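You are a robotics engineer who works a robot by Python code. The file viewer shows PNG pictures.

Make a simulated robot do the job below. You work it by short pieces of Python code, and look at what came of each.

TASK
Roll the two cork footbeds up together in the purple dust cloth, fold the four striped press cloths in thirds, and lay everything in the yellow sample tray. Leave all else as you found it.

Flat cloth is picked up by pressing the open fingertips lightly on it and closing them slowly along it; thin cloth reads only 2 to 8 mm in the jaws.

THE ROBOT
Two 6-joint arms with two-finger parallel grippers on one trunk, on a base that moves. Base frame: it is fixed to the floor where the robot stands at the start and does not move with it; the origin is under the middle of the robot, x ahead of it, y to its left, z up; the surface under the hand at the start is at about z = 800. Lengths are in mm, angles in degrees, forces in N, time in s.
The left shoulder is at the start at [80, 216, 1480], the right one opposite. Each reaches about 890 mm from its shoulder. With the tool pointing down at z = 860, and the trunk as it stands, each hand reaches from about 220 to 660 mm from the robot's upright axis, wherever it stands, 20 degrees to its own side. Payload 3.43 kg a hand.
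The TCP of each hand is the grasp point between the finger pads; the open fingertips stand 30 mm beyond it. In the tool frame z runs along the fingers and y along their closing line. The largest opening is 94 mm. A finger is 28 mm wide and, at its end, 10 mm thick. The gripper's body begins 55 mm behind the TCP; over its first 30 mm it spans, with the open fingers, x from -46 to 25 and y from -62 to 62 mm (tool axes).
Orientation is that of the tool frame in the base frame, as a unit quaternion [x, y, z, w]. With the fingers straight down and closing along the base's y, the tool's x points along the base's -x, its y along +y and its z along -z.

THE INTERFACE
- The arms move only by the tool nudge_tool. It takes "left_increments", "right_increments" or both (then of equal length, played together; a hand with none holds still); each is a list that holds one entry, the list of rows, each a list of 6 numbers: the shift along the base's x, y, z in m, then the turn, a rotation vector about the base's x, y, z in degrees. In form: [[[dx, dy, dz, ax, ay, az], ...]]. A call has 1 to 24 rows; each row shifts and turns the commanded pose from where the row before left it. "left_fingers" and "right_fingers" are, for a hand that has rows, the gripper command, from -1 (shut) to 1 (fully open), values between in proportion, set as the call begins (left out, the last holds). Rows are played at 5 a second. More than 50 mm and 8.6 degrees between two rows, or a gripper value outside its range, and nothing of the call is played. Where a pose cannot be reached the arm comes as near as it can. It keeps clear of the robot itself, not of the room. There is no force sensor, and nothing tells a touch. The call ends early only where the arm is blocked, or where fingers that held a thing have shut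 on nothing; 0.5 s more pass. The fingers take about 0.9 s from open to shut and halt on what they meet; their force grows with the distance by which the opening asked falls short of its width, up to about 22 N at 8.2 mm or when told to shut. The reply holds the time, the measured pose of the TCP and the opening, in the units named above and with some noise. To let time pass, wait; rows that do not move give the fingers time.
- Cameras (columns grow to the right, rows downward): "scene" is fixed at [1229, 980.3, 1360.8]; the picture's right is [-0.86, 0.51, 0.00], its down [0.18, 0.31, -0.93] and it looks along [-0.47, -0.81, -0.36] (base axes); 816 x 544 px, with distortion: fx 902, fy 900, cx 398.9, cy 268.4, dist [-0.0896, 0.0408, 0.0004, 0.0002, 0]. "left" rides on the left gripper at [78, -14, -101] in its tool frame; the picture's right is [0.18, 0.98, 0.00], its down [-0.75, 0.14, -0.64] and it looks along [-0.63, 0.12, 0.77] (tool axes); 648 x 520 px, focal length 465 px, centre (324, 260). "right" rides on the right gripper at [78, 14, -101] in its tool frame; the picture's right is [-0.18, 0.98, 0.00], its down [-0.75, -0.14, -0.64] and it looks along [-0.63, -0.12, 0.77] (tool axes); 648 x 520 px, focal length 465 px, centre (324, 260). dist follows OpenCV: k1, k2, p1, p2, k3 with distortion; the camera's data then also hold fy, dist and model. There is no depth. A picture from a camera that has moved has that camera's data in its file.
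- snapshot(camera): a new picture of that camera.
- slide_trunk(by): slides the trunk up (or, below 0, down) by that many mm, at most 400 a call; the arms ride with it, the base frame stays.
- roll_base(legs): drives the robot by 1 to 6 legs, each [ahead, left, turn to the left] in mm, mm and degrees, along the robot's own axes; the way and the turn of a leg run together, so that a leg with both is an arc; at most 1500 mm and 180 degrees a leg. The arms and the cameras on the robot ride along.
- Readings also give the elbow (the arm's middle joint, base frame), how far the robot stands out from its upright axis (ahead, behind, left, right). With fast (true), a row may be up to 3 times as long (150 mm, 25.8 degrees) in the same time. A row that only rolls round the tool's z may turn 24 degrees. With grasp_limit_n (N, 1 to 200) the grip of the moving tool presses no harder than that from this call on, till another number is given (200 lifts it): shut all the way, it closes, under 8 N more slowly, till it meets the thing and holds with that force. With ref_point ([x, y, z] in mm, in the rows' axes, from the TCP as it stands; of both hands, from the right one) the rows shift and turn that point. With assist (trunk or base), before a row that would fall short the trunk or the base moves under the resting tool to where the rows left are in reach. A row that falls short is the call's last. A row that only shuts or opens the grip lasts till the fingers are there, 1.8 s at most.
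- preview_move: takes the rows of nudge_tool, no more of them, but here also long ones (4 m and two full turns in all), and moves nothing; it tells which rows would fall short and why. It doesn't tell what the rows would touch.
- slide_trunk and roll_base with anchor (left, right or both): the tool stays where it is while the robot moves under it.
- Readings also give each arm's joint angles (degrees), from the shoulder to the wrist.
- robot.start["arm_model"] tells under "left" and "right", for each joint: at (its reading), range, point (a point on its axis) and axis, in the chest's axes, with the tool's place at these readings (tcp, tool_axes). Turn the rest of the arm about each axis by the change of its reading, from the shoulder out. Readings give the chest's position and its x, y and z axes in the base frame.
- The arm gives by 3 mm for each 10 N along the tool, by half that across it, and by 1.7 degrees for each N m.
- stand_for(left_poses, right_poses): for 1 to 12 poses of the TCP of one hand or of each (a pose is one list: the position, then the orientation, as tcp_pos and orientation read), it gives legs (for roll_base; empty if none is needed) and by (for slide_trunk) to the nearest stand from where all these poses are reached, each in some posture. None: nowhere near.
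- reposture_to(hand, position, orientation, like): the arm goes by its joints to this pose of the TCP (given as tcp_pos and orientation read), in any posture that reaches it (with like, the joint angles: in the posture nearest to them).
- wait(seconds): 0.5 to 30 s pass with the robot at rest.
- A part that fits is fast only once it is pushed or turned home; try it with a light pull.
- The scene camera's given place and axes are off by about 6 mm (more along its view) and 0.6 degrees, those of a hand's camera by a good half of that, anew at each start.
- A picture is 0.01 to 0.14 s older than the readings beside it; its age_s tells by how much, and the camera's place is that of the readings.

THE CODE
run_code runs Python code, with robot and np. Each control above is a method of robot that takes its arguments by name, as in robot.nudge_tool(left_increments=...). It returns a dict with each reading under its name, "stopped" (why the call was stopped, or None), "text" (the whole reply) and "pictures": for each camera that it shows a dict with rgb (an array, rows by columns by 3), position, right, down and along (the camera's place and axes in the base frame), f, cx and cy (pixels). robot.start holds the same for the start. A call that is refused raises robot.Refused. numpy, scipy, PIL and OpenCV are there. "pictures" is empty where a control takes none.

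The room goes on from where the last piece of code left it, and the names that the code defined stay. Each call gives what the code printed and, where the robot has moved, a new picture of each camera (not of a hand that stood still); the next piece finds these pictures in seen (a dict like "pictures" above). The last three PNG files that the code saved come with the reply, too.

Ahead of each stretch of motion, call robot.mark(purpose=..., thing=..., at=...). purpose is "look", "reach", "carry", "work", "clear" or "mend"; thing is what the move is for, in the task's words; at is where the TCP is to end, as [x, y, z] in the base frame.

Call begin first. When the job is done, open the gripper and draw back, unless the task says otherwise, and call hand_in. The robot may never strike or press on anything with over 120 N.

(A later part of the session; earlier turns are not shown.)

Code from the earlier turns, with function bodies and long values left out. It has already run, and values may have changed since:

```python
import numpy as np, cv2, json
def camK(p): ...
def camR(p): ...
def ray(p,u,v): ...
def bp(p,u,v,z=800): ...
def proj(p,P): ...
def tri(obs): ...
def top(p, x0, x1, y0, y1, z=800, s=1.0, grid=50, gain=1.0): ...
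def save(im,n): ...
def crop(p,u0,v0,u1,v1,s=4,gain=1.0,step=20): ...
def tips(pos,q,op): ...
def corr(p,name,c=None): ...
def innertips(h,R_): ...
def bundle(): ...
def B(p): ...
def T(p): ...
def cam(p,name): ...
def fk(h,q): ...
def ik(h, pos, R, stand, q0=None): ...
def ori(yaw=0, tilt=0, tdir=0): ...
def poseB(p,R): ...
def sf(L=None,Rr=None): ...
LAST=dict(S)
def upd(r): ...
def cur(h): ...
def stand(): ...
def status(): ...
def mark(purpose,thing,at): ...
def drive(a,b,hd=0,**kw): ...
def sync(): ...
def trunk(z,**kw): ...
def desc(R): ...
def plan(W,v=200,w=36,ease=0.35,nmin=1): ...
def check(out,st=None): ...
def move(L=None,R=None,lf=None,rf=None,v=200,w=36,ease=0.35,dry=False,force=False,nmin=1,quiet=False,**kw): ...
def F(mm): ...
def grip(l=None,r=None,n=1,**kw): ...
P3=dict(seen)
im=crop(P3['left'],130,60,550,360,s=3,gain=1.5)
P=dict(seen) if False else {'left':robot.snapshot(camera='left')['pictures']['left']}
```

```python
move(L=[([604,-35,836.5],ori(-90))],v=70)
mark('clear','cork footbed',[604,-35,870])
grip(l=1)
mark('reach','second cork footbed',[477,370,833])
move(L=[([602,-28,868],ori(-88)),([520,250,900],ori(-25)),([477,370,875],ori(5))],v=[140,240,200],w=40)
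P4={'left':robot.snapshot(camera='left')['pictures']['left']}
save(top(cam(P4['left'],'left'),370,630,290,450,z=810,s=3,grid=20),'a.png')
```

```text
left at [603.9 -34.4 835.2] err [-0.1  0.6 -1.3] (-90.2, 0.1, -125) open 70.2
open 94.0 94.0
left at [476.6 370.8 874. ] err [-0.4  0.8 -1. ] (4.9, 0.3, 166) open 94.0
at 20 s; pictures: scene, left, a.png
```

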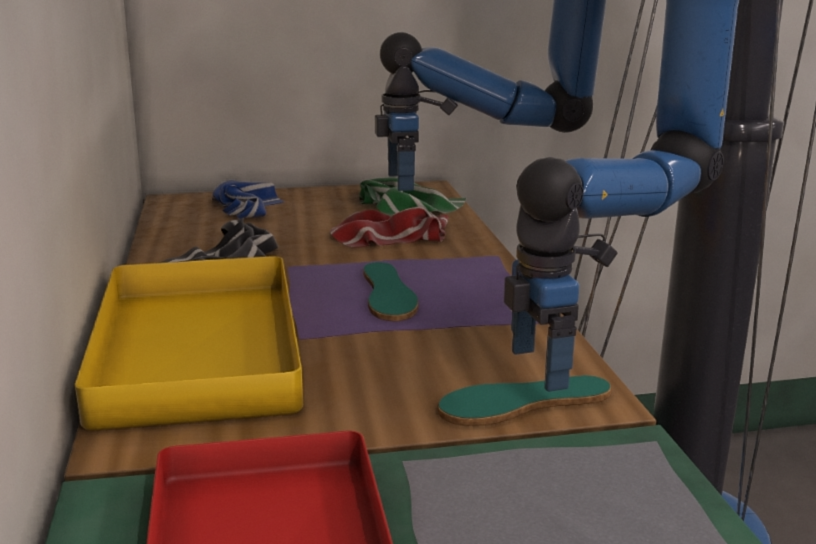

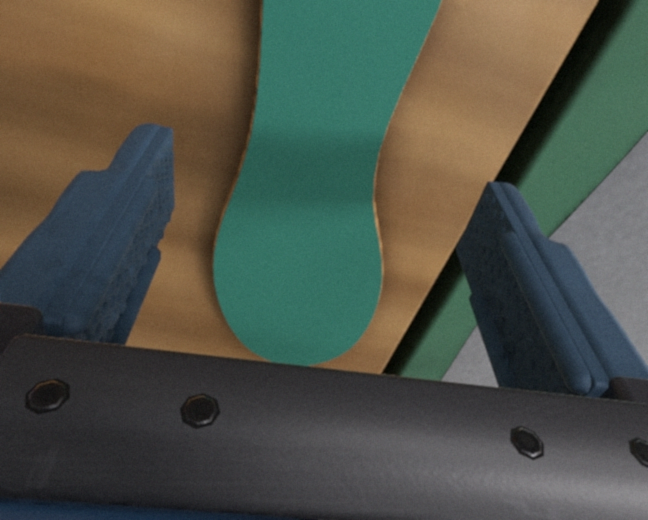

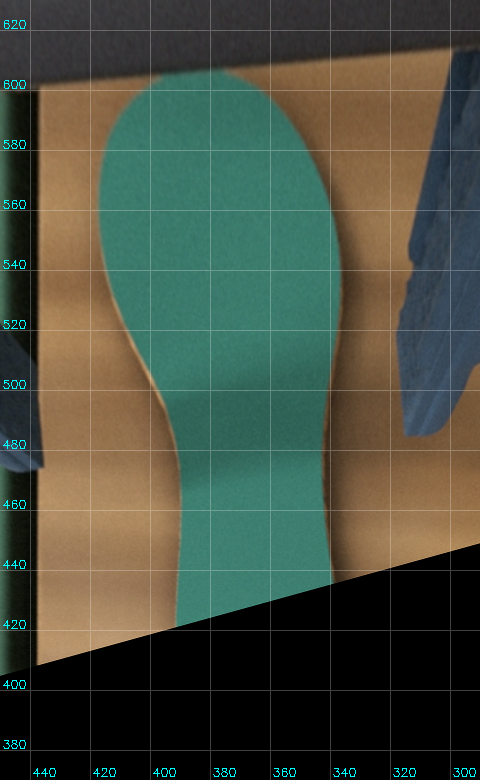

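```python
move(L=[([482,370.5,834],ori(5))],v=110)
assert cur('left')[0][2]<836
grip(l=-1,grasp_limit_n=12)
assert 62<LAST['left_opening']<78
mark('carry','second cork footbed',[604,-10,846])
move(L=[([486,362,864],ori(2)),([585,90,890],ori(-66)),([604,-10,868],ori(-90)),([604,-10,847],ori(-90))],v=[120,220,160,70],w=40)
```

```text
left at [482.2 370.8 833. ] err [ 0.2  0.3 -1. ] (4.9, 0.0, 0) open 94.0
open 70.9 94.0
left at [604.2 -10.1 846.1] err [ 0.2 -0.1 -0.9] (-90.2, 0.3, 145) open 70.6
at 27 s; pictures: scene, left
```

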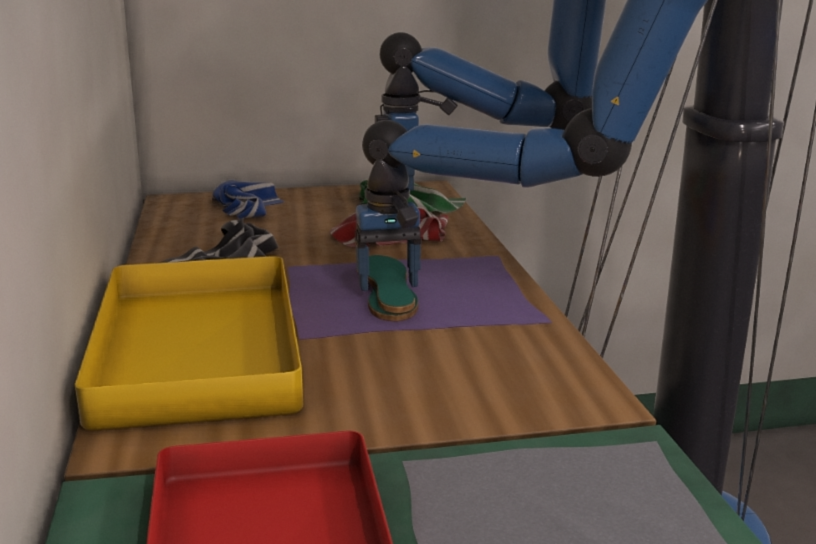

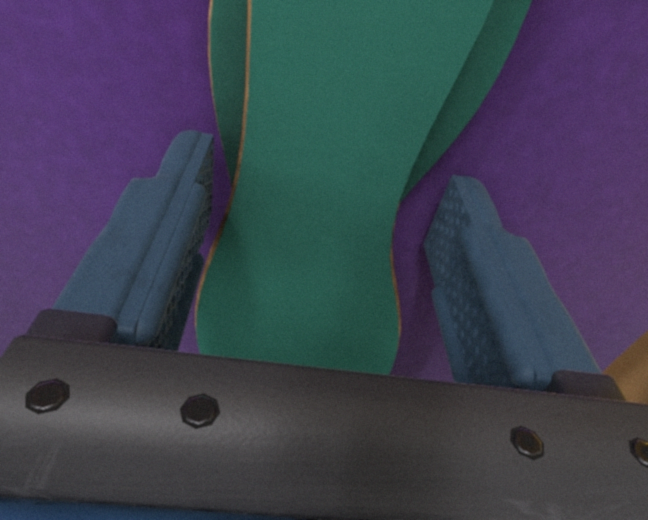

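```python
mark('clear','second cork footbed',[604,-10,880])
grip(l=1)
move(L=[([604,-8,872],ori(-90))],R=[([560,-238,945],ori(10))],v=130,ease=0.2,quiet=True)
mark('reach','purple dust cloth',[724,75,831])
move(L=[([680,55,880],ori(-90)),([724,75,858],ori(-90))],R=[([680,-150,905],ori(70)),([724,-115,858],ori(90))],lf=F(42),rf=F(42),v=200,w=40)
P5={c:robot.snapshot(camera=c)['pictures'][c] for c in('left','right')}
save(np.vstack([top(cam(P5[c],c),560,800,-220,180,z=801,s=2.2,grid=20) for c in('left','right')]),'a.png')
```

```text
open 93.6 94.0
left at [724.   75.4 856.5] err [-0.   0.4 -1.5] (-90.2, 0.3, -170) open 43.6
right at [ 724.5 -114.9  857.8] err [ 0.5  0.1 -0.2] (90.0, 0.2, 145) open 42.1
at 32 s; pictures: scene, right, left, a.png
```

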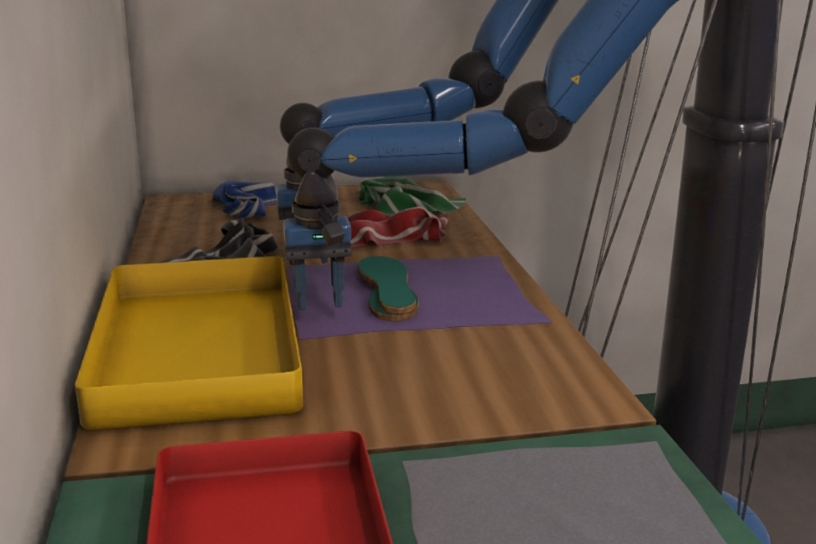

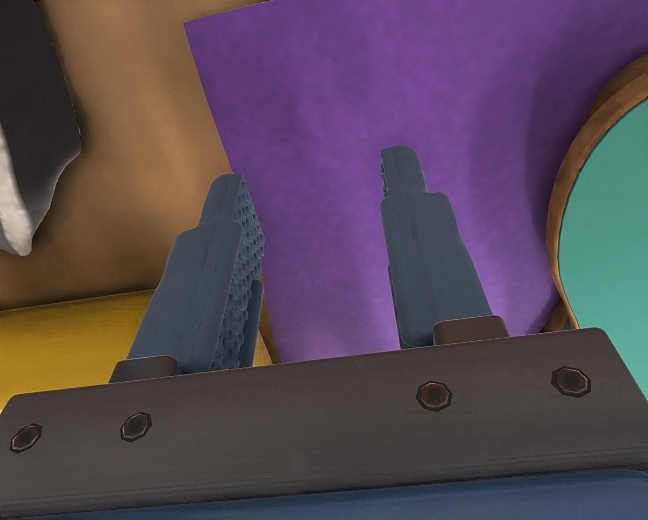

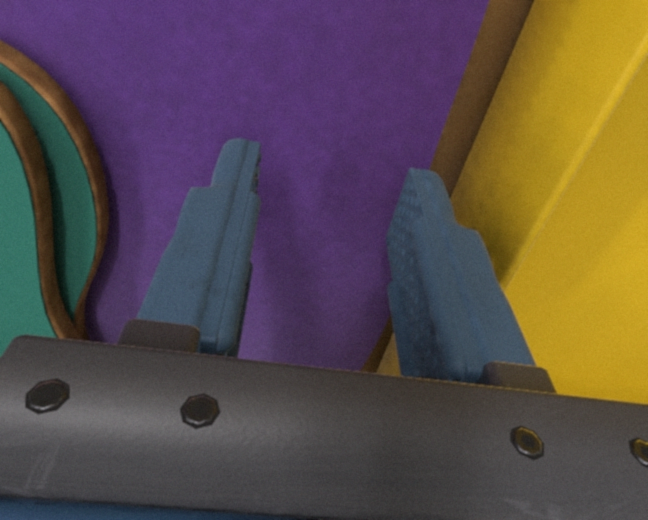

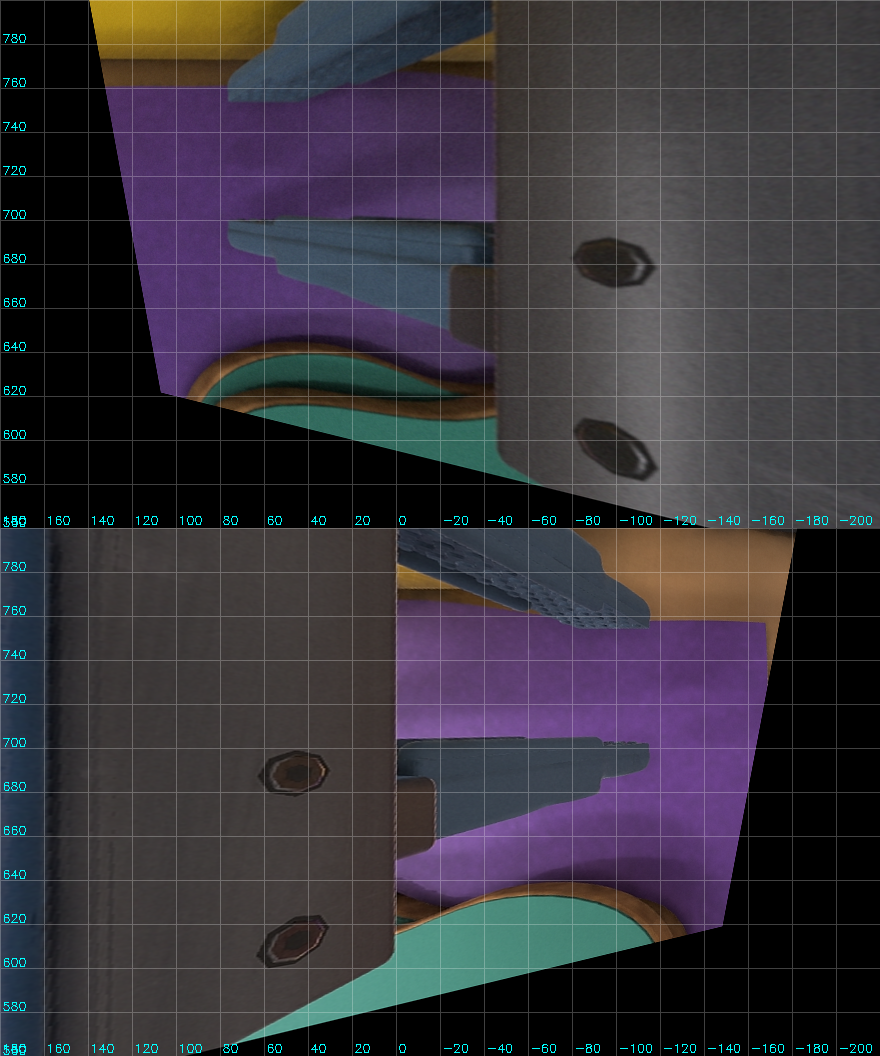

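```python
move(L=[([727,75,838],None),([727,75,830.5],None)],R=[([728,-115,838],None),([728,-115,830],None)],v=[80,30]); status()
```

```text
left at [727.4  75.5 831.2] err [0.4 0.5 0.7] (-90.2, 0.3, -9) open 41.4
right at [ 727.9 -115.3  831.1] err [-0.1 -0.3  1.1] (89.8, 0.2, 100) open 42.1
left [727.4  75.5 831.2] (-90.2, 0.3, -9) open 41.4 q [-14.0, 29.3, 0.0, 50.7, 0.0, -79.8, -75.9]
right [ 727.9 -115.3  831.1] (89.8, 0.2, 100) open 42.1 q [-12.8, 29.2, 0.0, 50.9, 0.2, -80.1, -77.3]
stand [ 145.2  -12.4   -0.3 1425. ] clock 34.1
at 34 s; pictures: scene, right, left
```

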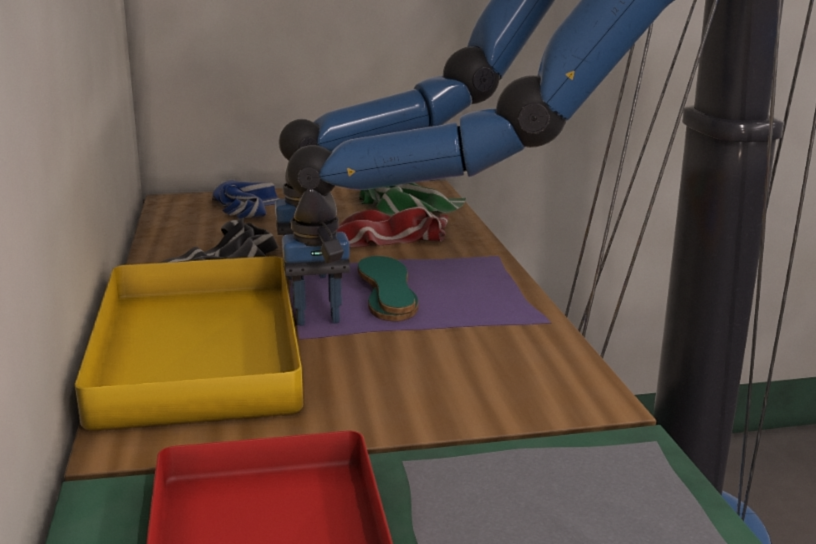

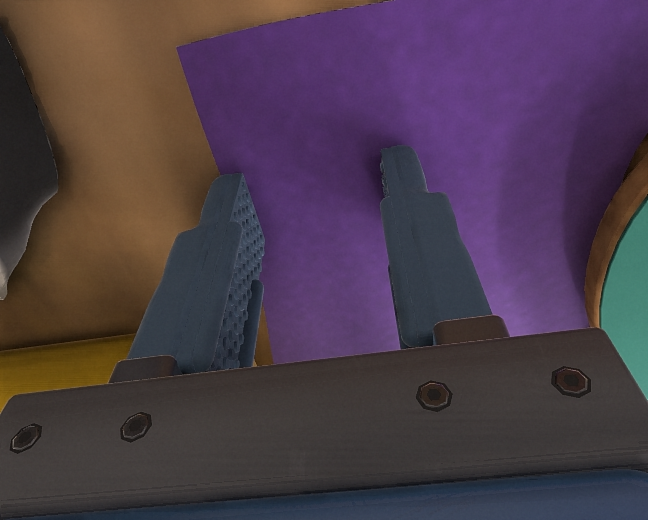

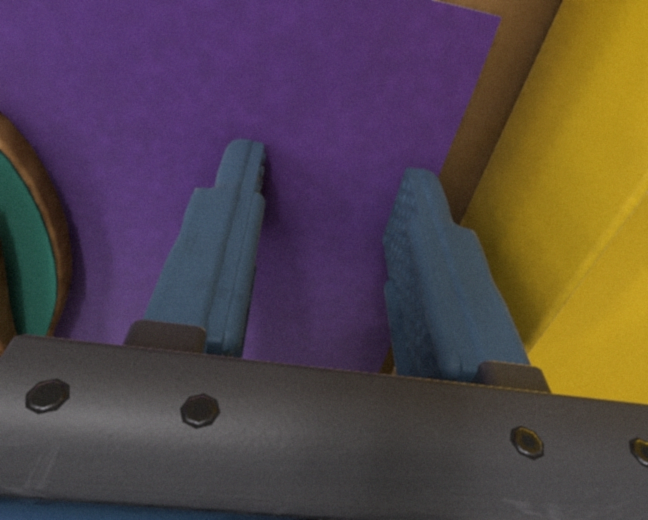

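```python
mark('work','purple dust cloth',[727,75,831])
t0=LAST['clock']
r=grip(l=-1,r=-1,grasp_limit_n=7); print(LAST['clock']-t0); status(); print(r['text'][:100])
```

```text
open 2.2 9.4
3.799999999999997
left [727.7  74.8 831.2] (-90.2, 0.4, -17) open 2.2 q [-14.1, 29.3, 0.0, 50.8, 0.0, -79.8, -75.7]
right [ 728.  -114.8  831.3] (90.0, 0.3, 10) open 9.4 q [-12.9, 28.9, 0.0, 51.4, 0.1, -80.0, -77.3]
stand [ 145.4  -12.2   -0.3 1425. ] clock 37.9
clock: 37.9
left_tcp_pos: [710.0, -176.1, 831.2]
left_orientation: [0.819, 0.574, 0.001, 0.003]
left
at 38 s; pictures: scene, right, left
```

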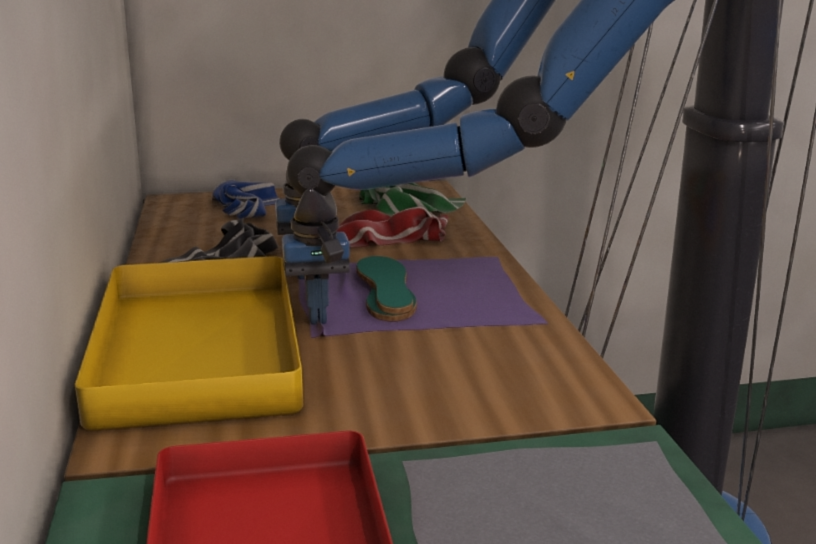

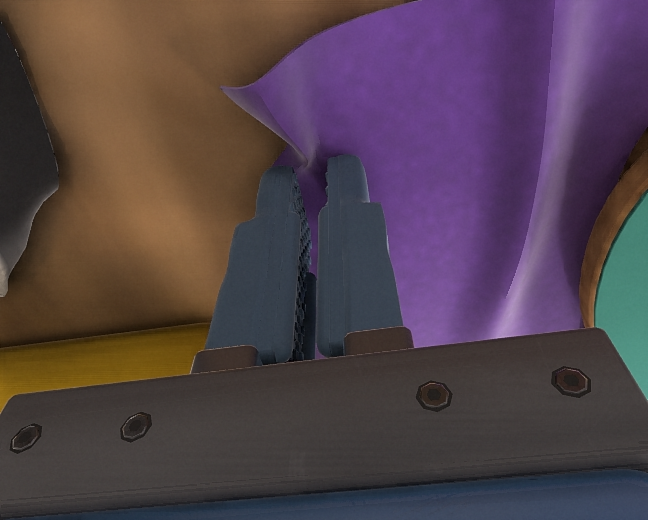

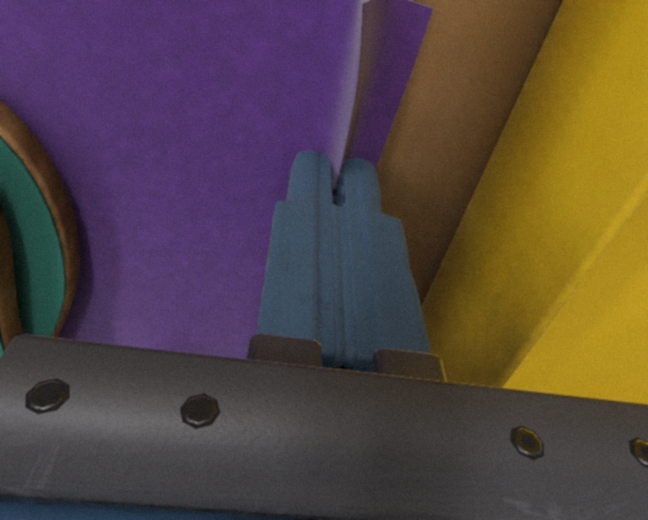

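```python
save(crop(seen['right'],200,60,420,280,s=5,gain=1.6),'a.png')
save(crop(seen['scene'],280,240,440,350,s=8,gain=1.8),'b.png')
```

```text
at 38 s; pictures: a.png, b.png
```

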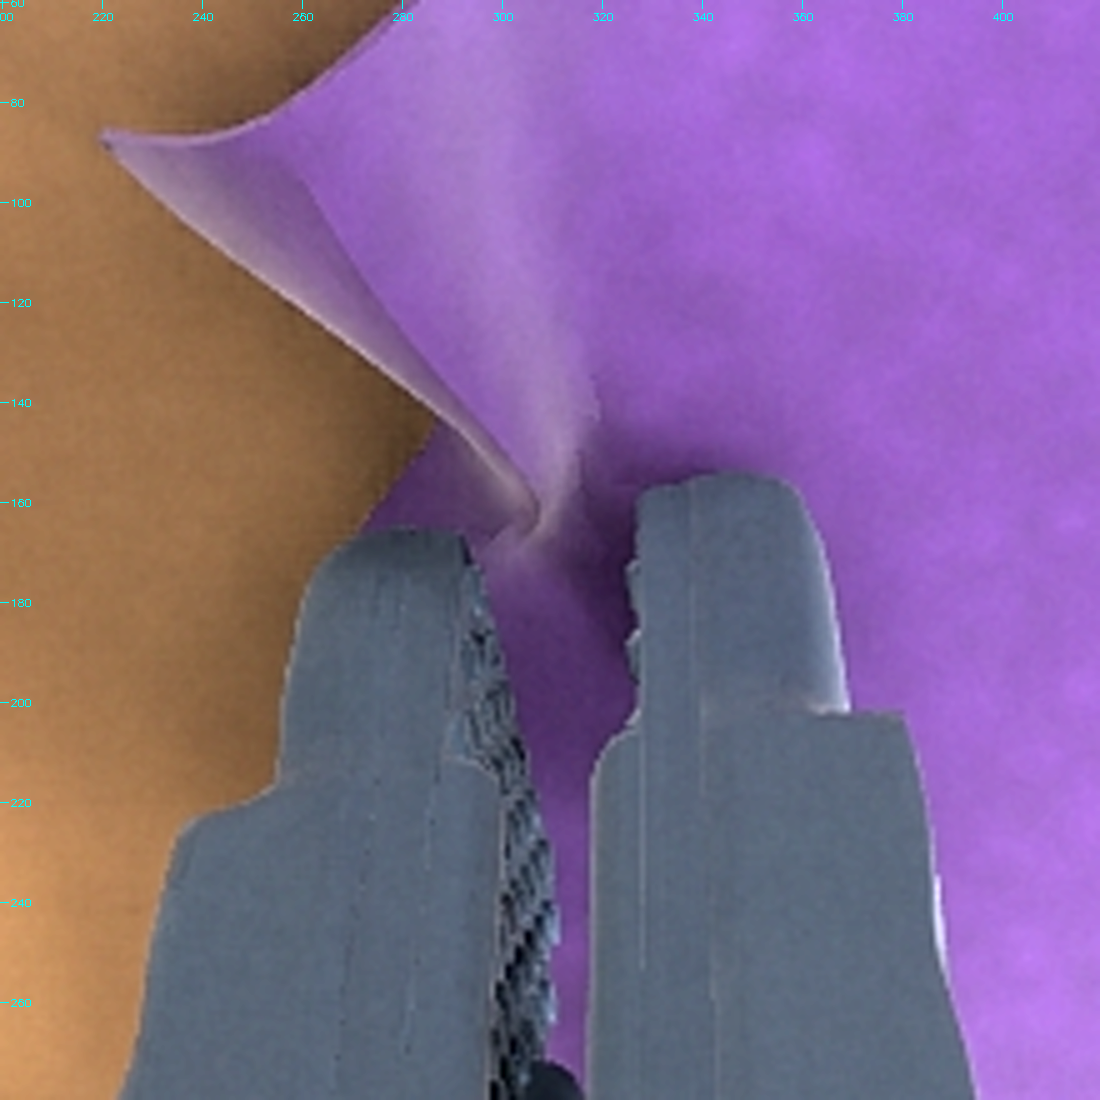

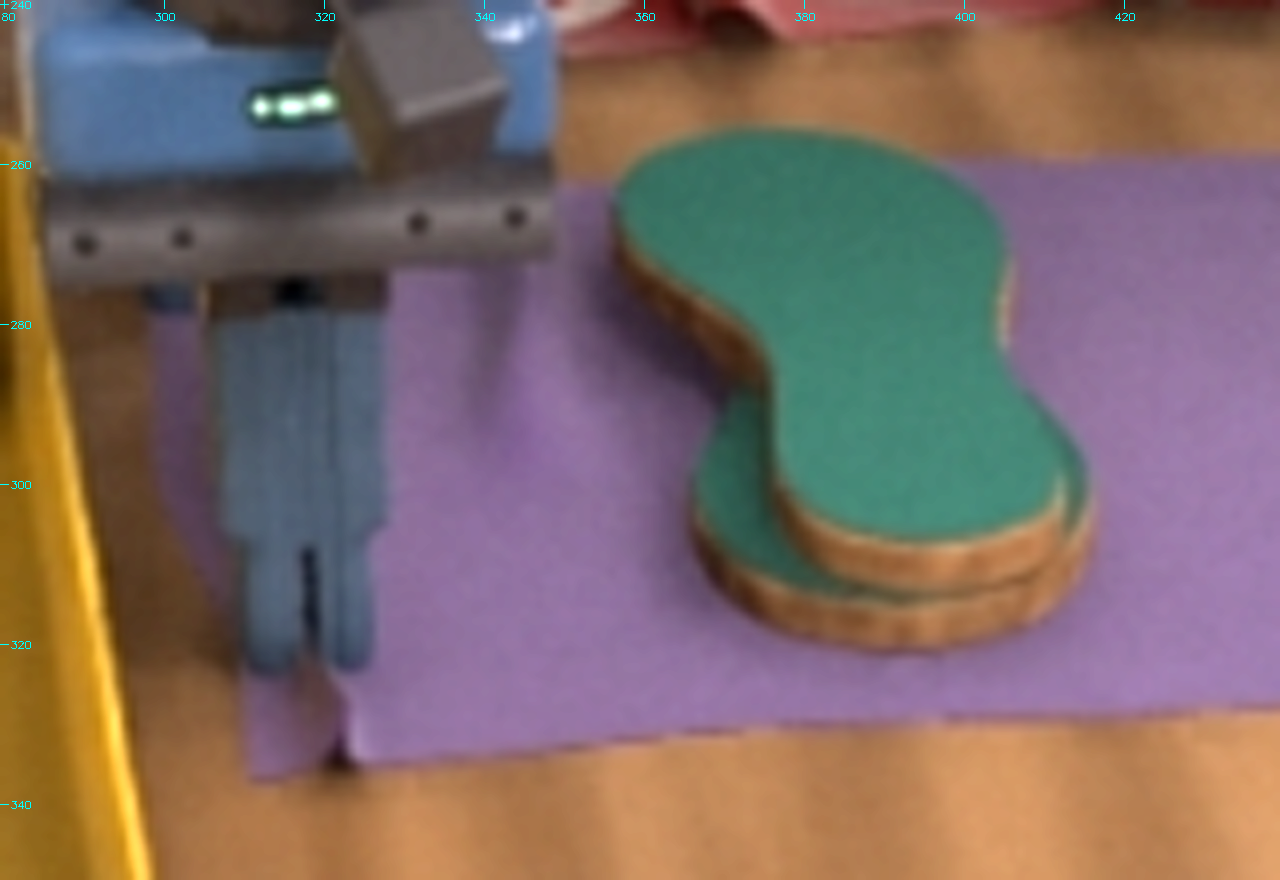

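```python
r=upd(robot.snapshot(camera='right')); print(r.get('right_opening'),r.get('clock'))
mark('mend','purple dust cloth',[726,-115,830])
grip(r=F(44),grasp_limit_n=200)
move(R=[([728,-115,828.5],ori(90,0.35,0))],v=30); status()
```

```text
None None
open 2.2 44.3
right at [ 727.8 -114.5  831.1] err [-0.2  0.5  2.6] (90.1, 0.4, 37) open 44.6
left [727.4  75.  831.2] (-90.2, 0.2, -35) open 2.2 q [-14.1, 29.4, 0.0, 50.5, 0.1, -79.7, -75.8]
right [ 727.8 -114.5  831.1] (90.1, 0.4, 37) open 44.6 q [-12.9, 29.1, 0.0, 50.9, 0.1, -79.9, -77.4]
stand [ 144.7  -12.3   -0.3 1425.1] clock 39.4
at 39 s; pictures: scene, right
```

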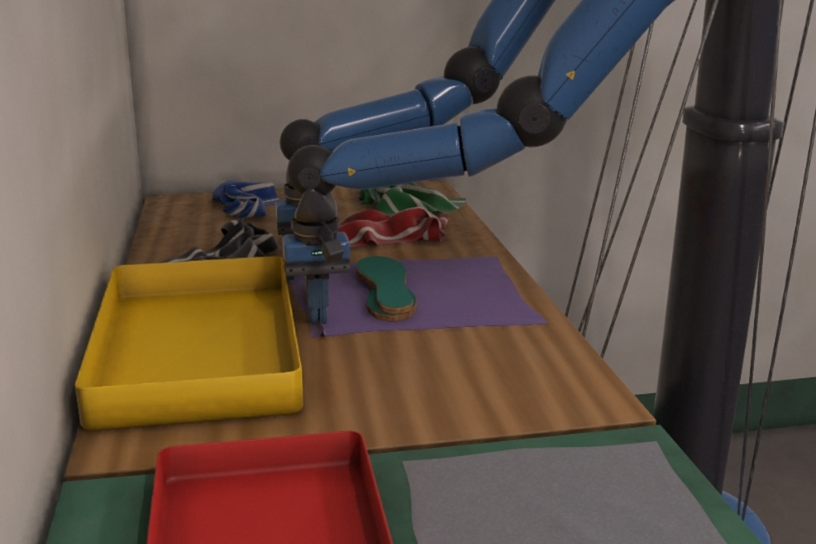

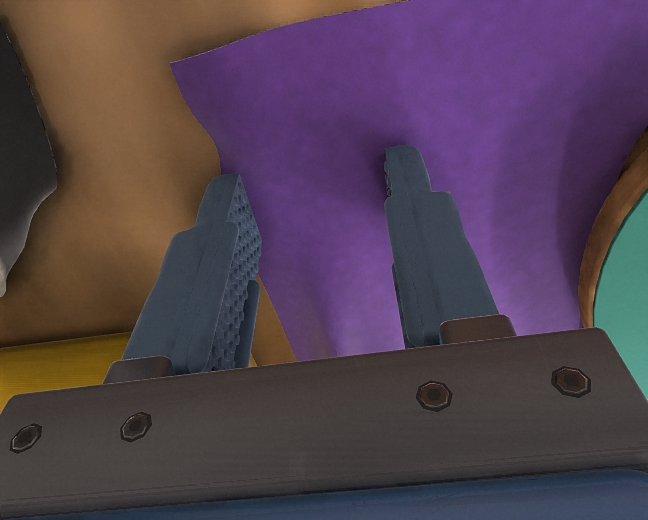

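```python
mark('work','purple dust cloth',[728,-115,831])
t0=LAST['clock']
grip(r=F(35)); grip(r=F(26)); print(LAST['clock']-t0)
```

```text
open 2.2 34.9
open 2.2 25.6
1.6000000000000014
at 41 s; pictures: scene, right
```

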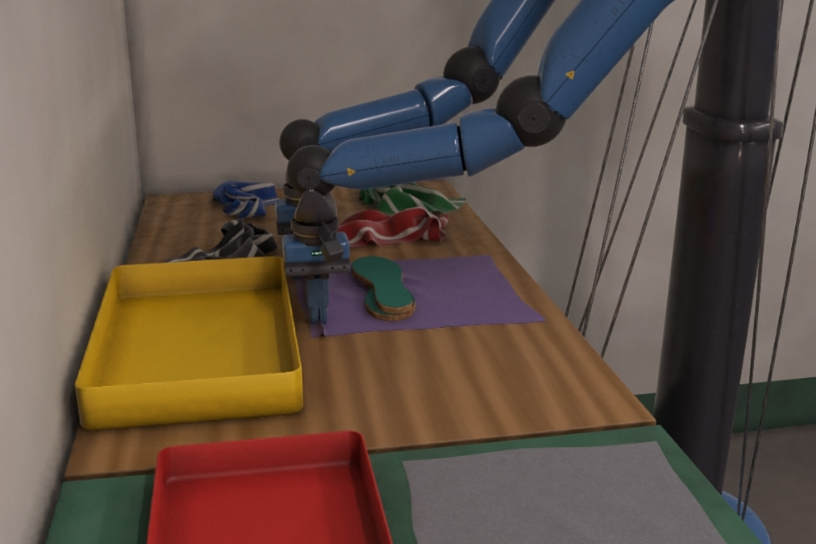

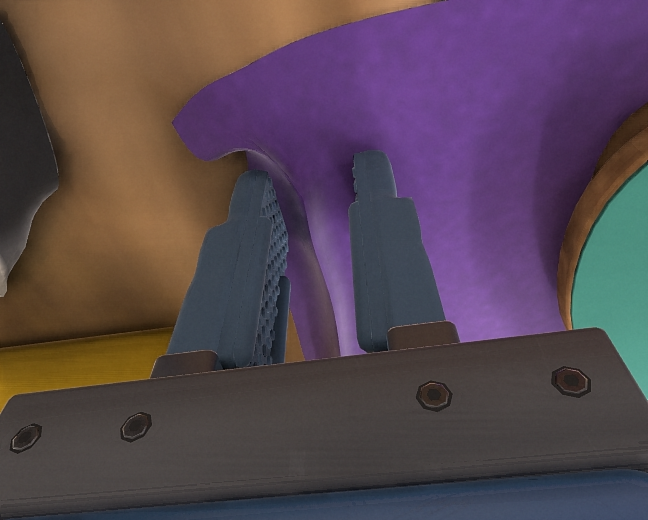

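```python
grip(r=F(15)); grip(l=-1,r=-1,grasp_limit_n=200); status()
s=cam(robot.snapshot(camera='scene')['pictures']['scene'],'scene')
save(top(s,340,800,-240,180,z=815,s=2,grid=20,gain=1.6),'a.png')
```

```text
open 2.2 13.7
open 2.2 2.2
left [727.2  75.1 831.2] (-90.2, 0.2, -35) open 2.2 q [-14.1, 29.4, 0.0, 50.7, 0.0, -79.9, -75.8]
right [ 728.6 -114.4  831.1] (89.7, 0.7, -4) open 2.2 q [-13.0, 28.9, 0.0, 51.4, -0.1, -79.7, -76.9]
stand [ 145.1  -12.3   -0.3 1425. ] clock 42.6
at 43 s; pictures: scene, right, a.png
```

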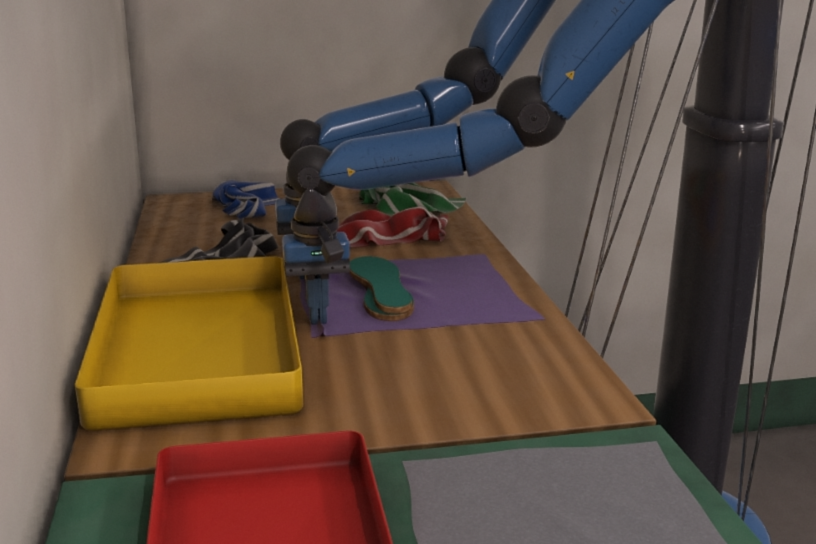

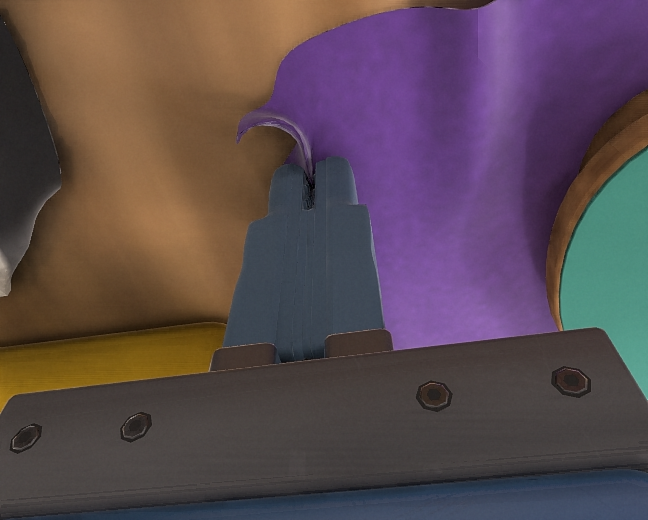

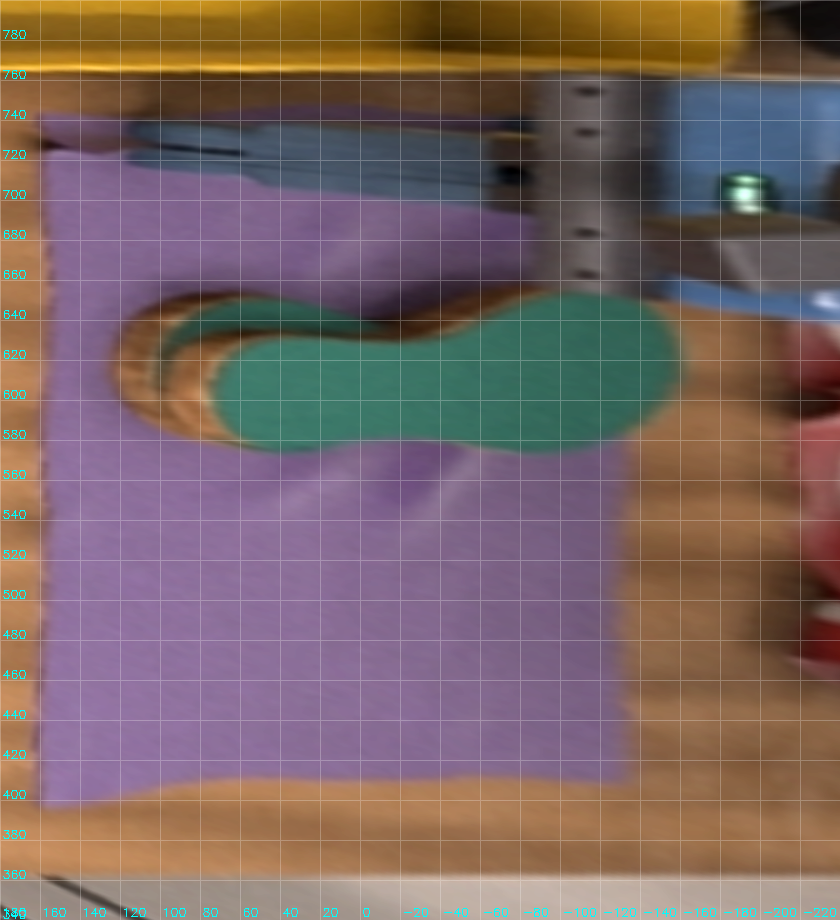

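```python
def tip(p,R): return (np.array(p,float)-30*R[:,2],R)
def tipof(h): p,R=cur(h); return p+30*R[:,2]
mark('work','purple dust cloth',[585,75,867])
path=[(719,826,3),(692,858,14),(660,871,26),(626,864,38),(607,846,45)]
move(L=[tip([a,75,z],ori(-90,t,0)) for a,z,t in path],R=[tip([a,-115,z],ori(90,t,0)) for a,z,t in path],v=90,w=25)
s=robot.snapshot(camera='scene')['pictures']['scene']
save(crop(s,280,200,560,350,s=5,gain=1.8),'a.png')
```

```text
left at [586.   75.1 865.6] err [ 0.2  0.1 -1.6] (-90.3, 45.1, 0) open 2.2
right at [ 586.1 -114.5  866.8] err [ 0.4  0.5 -0.4] (89.9, 44.8, 0) open 2.2
at 46 s; pictures: scene, right, left, a.png
```

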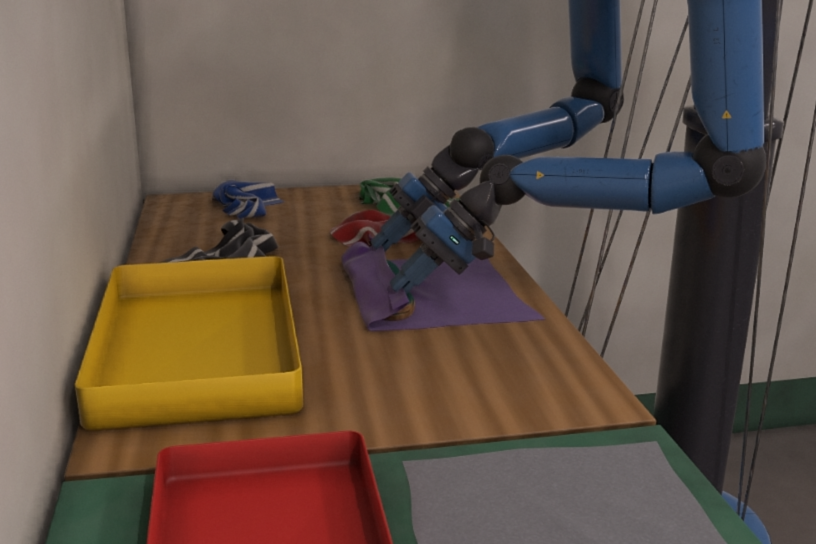

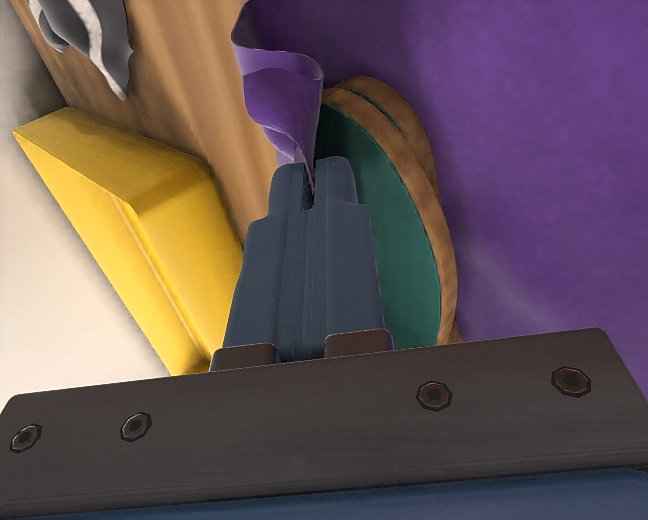

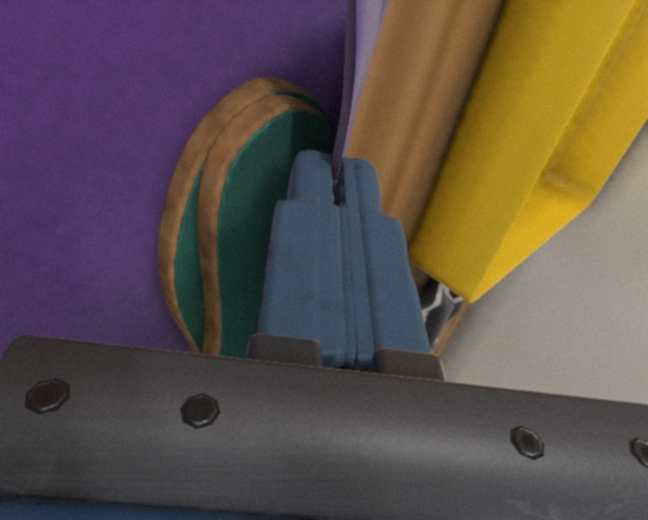

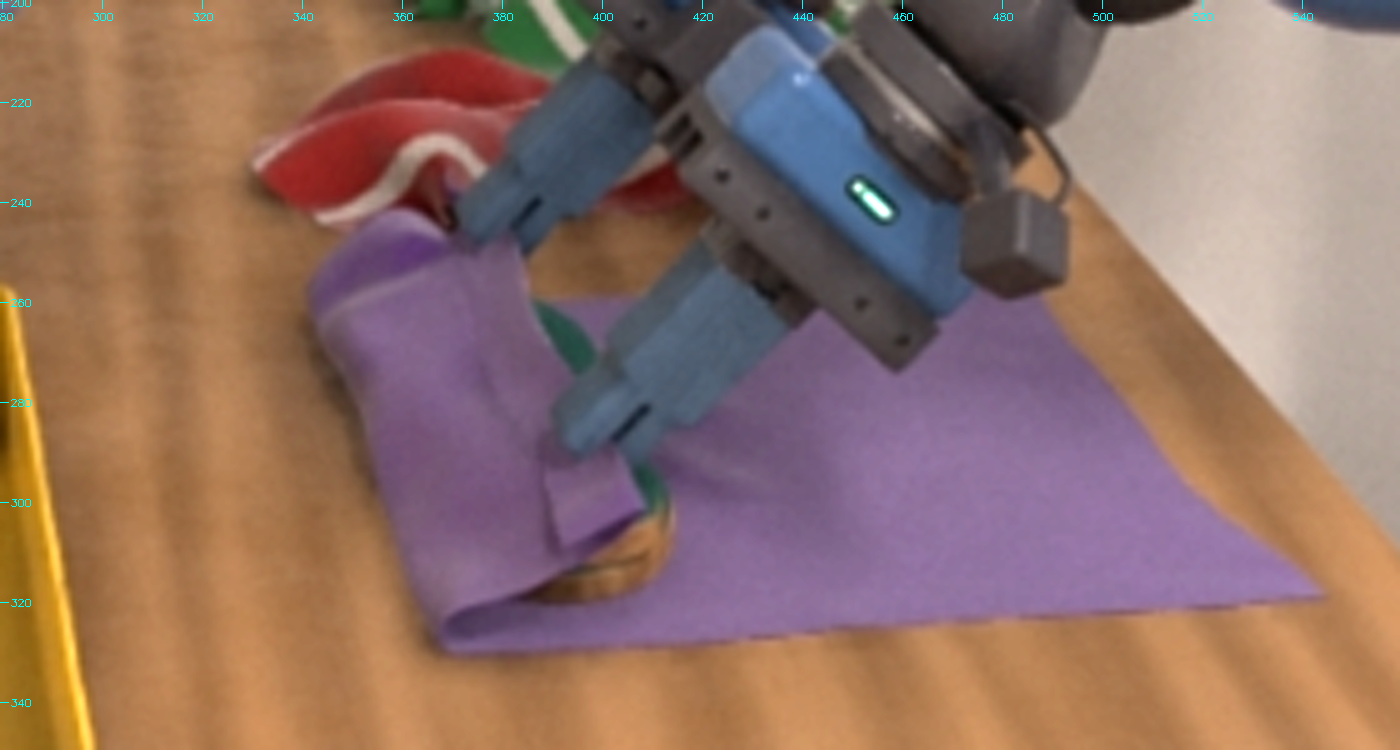

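```python
mark('clear','purple dust cloth',[540,75,885])
grip(l=F(28),r=F(28))
path=[(585,851,44),(540,862,30)]
move(L=[tip([a,75,z],ori(-90,t,0)) for a,z,t in path],R=[tip([a,-115,z],ori(90,t,0)) for a,z,t in path],v=[70,150],w=30)
s=robot.snapshot(camera='scene')['pictures']['scene']
save(crop(s,280,200,560,350,s=5,gain=1.8),'a.png')
save(top(cam(s,'scene'),340,800,-240,180,z=801,s=2,grid=20,gain=1.6),'b.png')
```

```text
open 28.1 28.1
left at [525.2  75.2 887.1] err [ 0.2  0.2 -0.9] (-90.2, 29.9, 0) open 28.1
right at [ 524.8 -114.6  887.5] err [-0.2  0.4 -0.5] (89.9, 30.1, 0) open 28.1
at 49 s; pictures: scene, right, left, a.png, b.png
```

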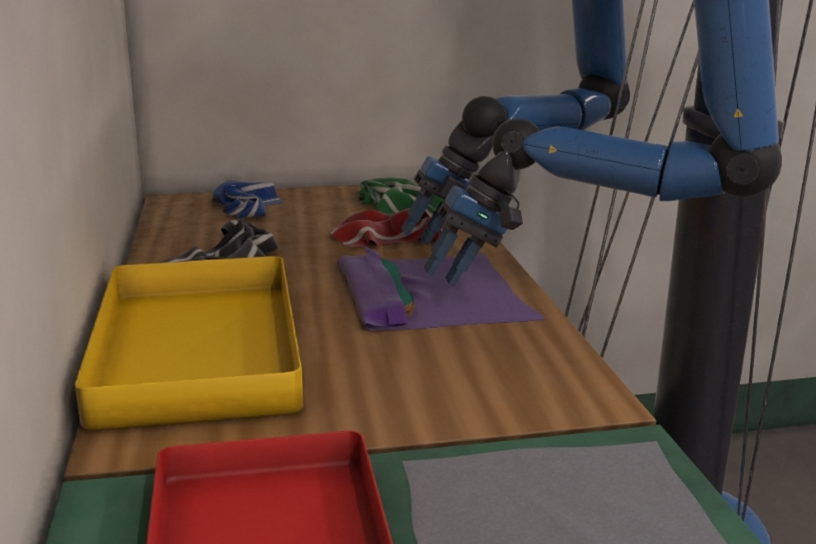

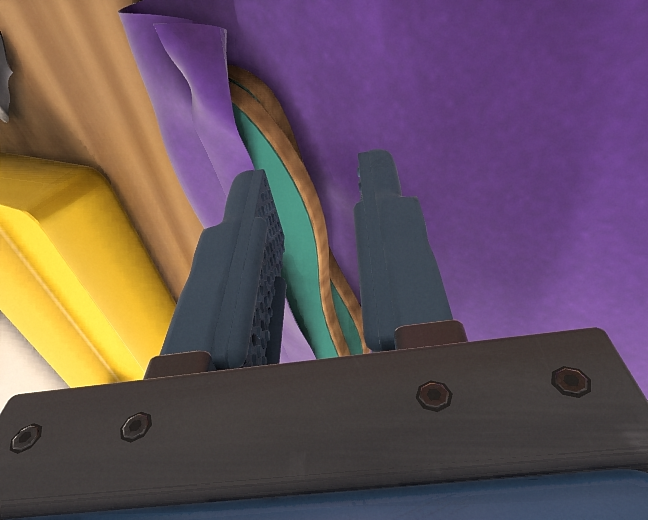

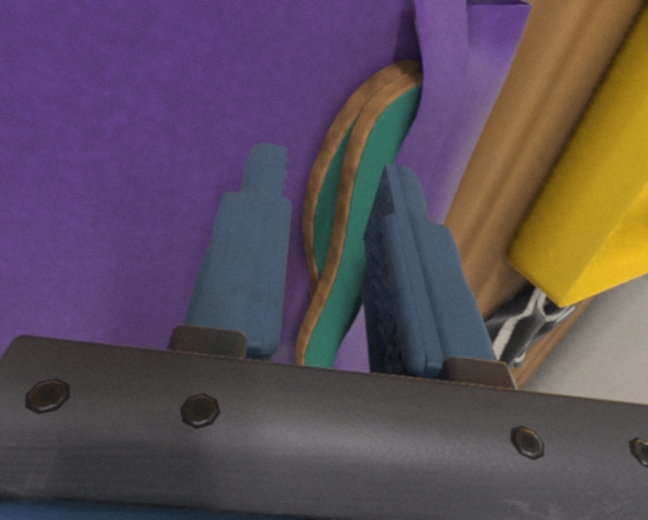

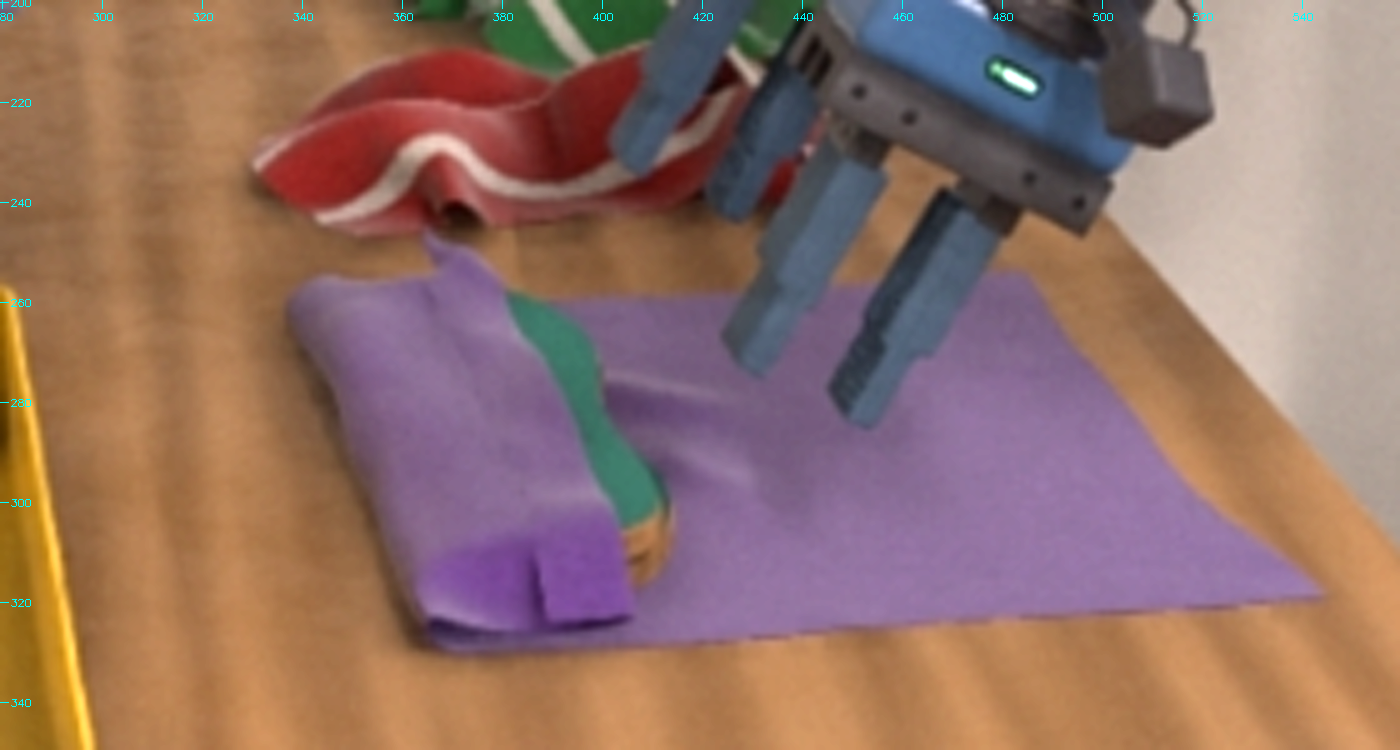

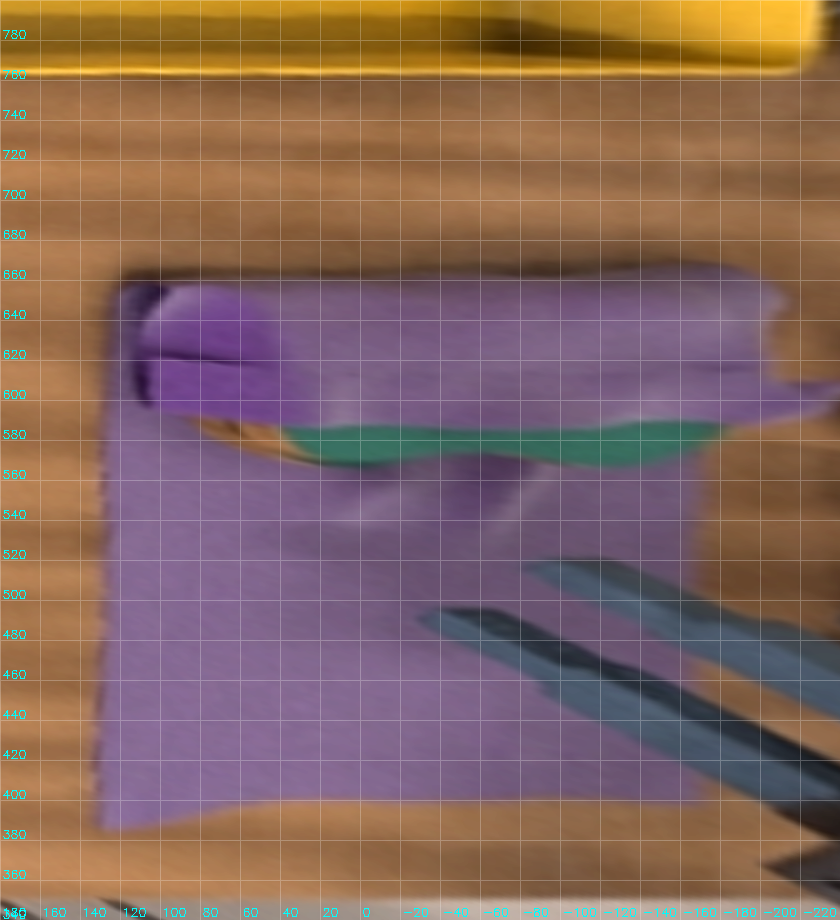

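```python
mark('reach','purple dust cloth',[422,72,830])
move(L=[([440,72,868],ori(-90,5,0)),([422,72,848],ori(-90))],R=[([440,-105,868],ori(90,5,0)),([424,-105,848],ori(90,0.3,0))],lf=F(38),rf=F(38),v=160,w=35)
P6={c:robot.snapshot(camera=c)['pictures'][c] for c in('left','right')}
save(np.vstack([top(cam(P6[c],c),340,520,-200,160,z=801,s=3,grid=20) for c in('left','right')]),'a.png')
```

```text
left at [421.9  72.6 846.5] err [-0.1  0.6 -1.5] (-90.2, 0.1, -125) open 38.2
right at [ 424.5 -105.1  847.6] err [ 0.5 -0.1 -0.4] (89.8, 0.2, -35) open 38.2
at 50 s; pictures: scene, right, left, a.png
```

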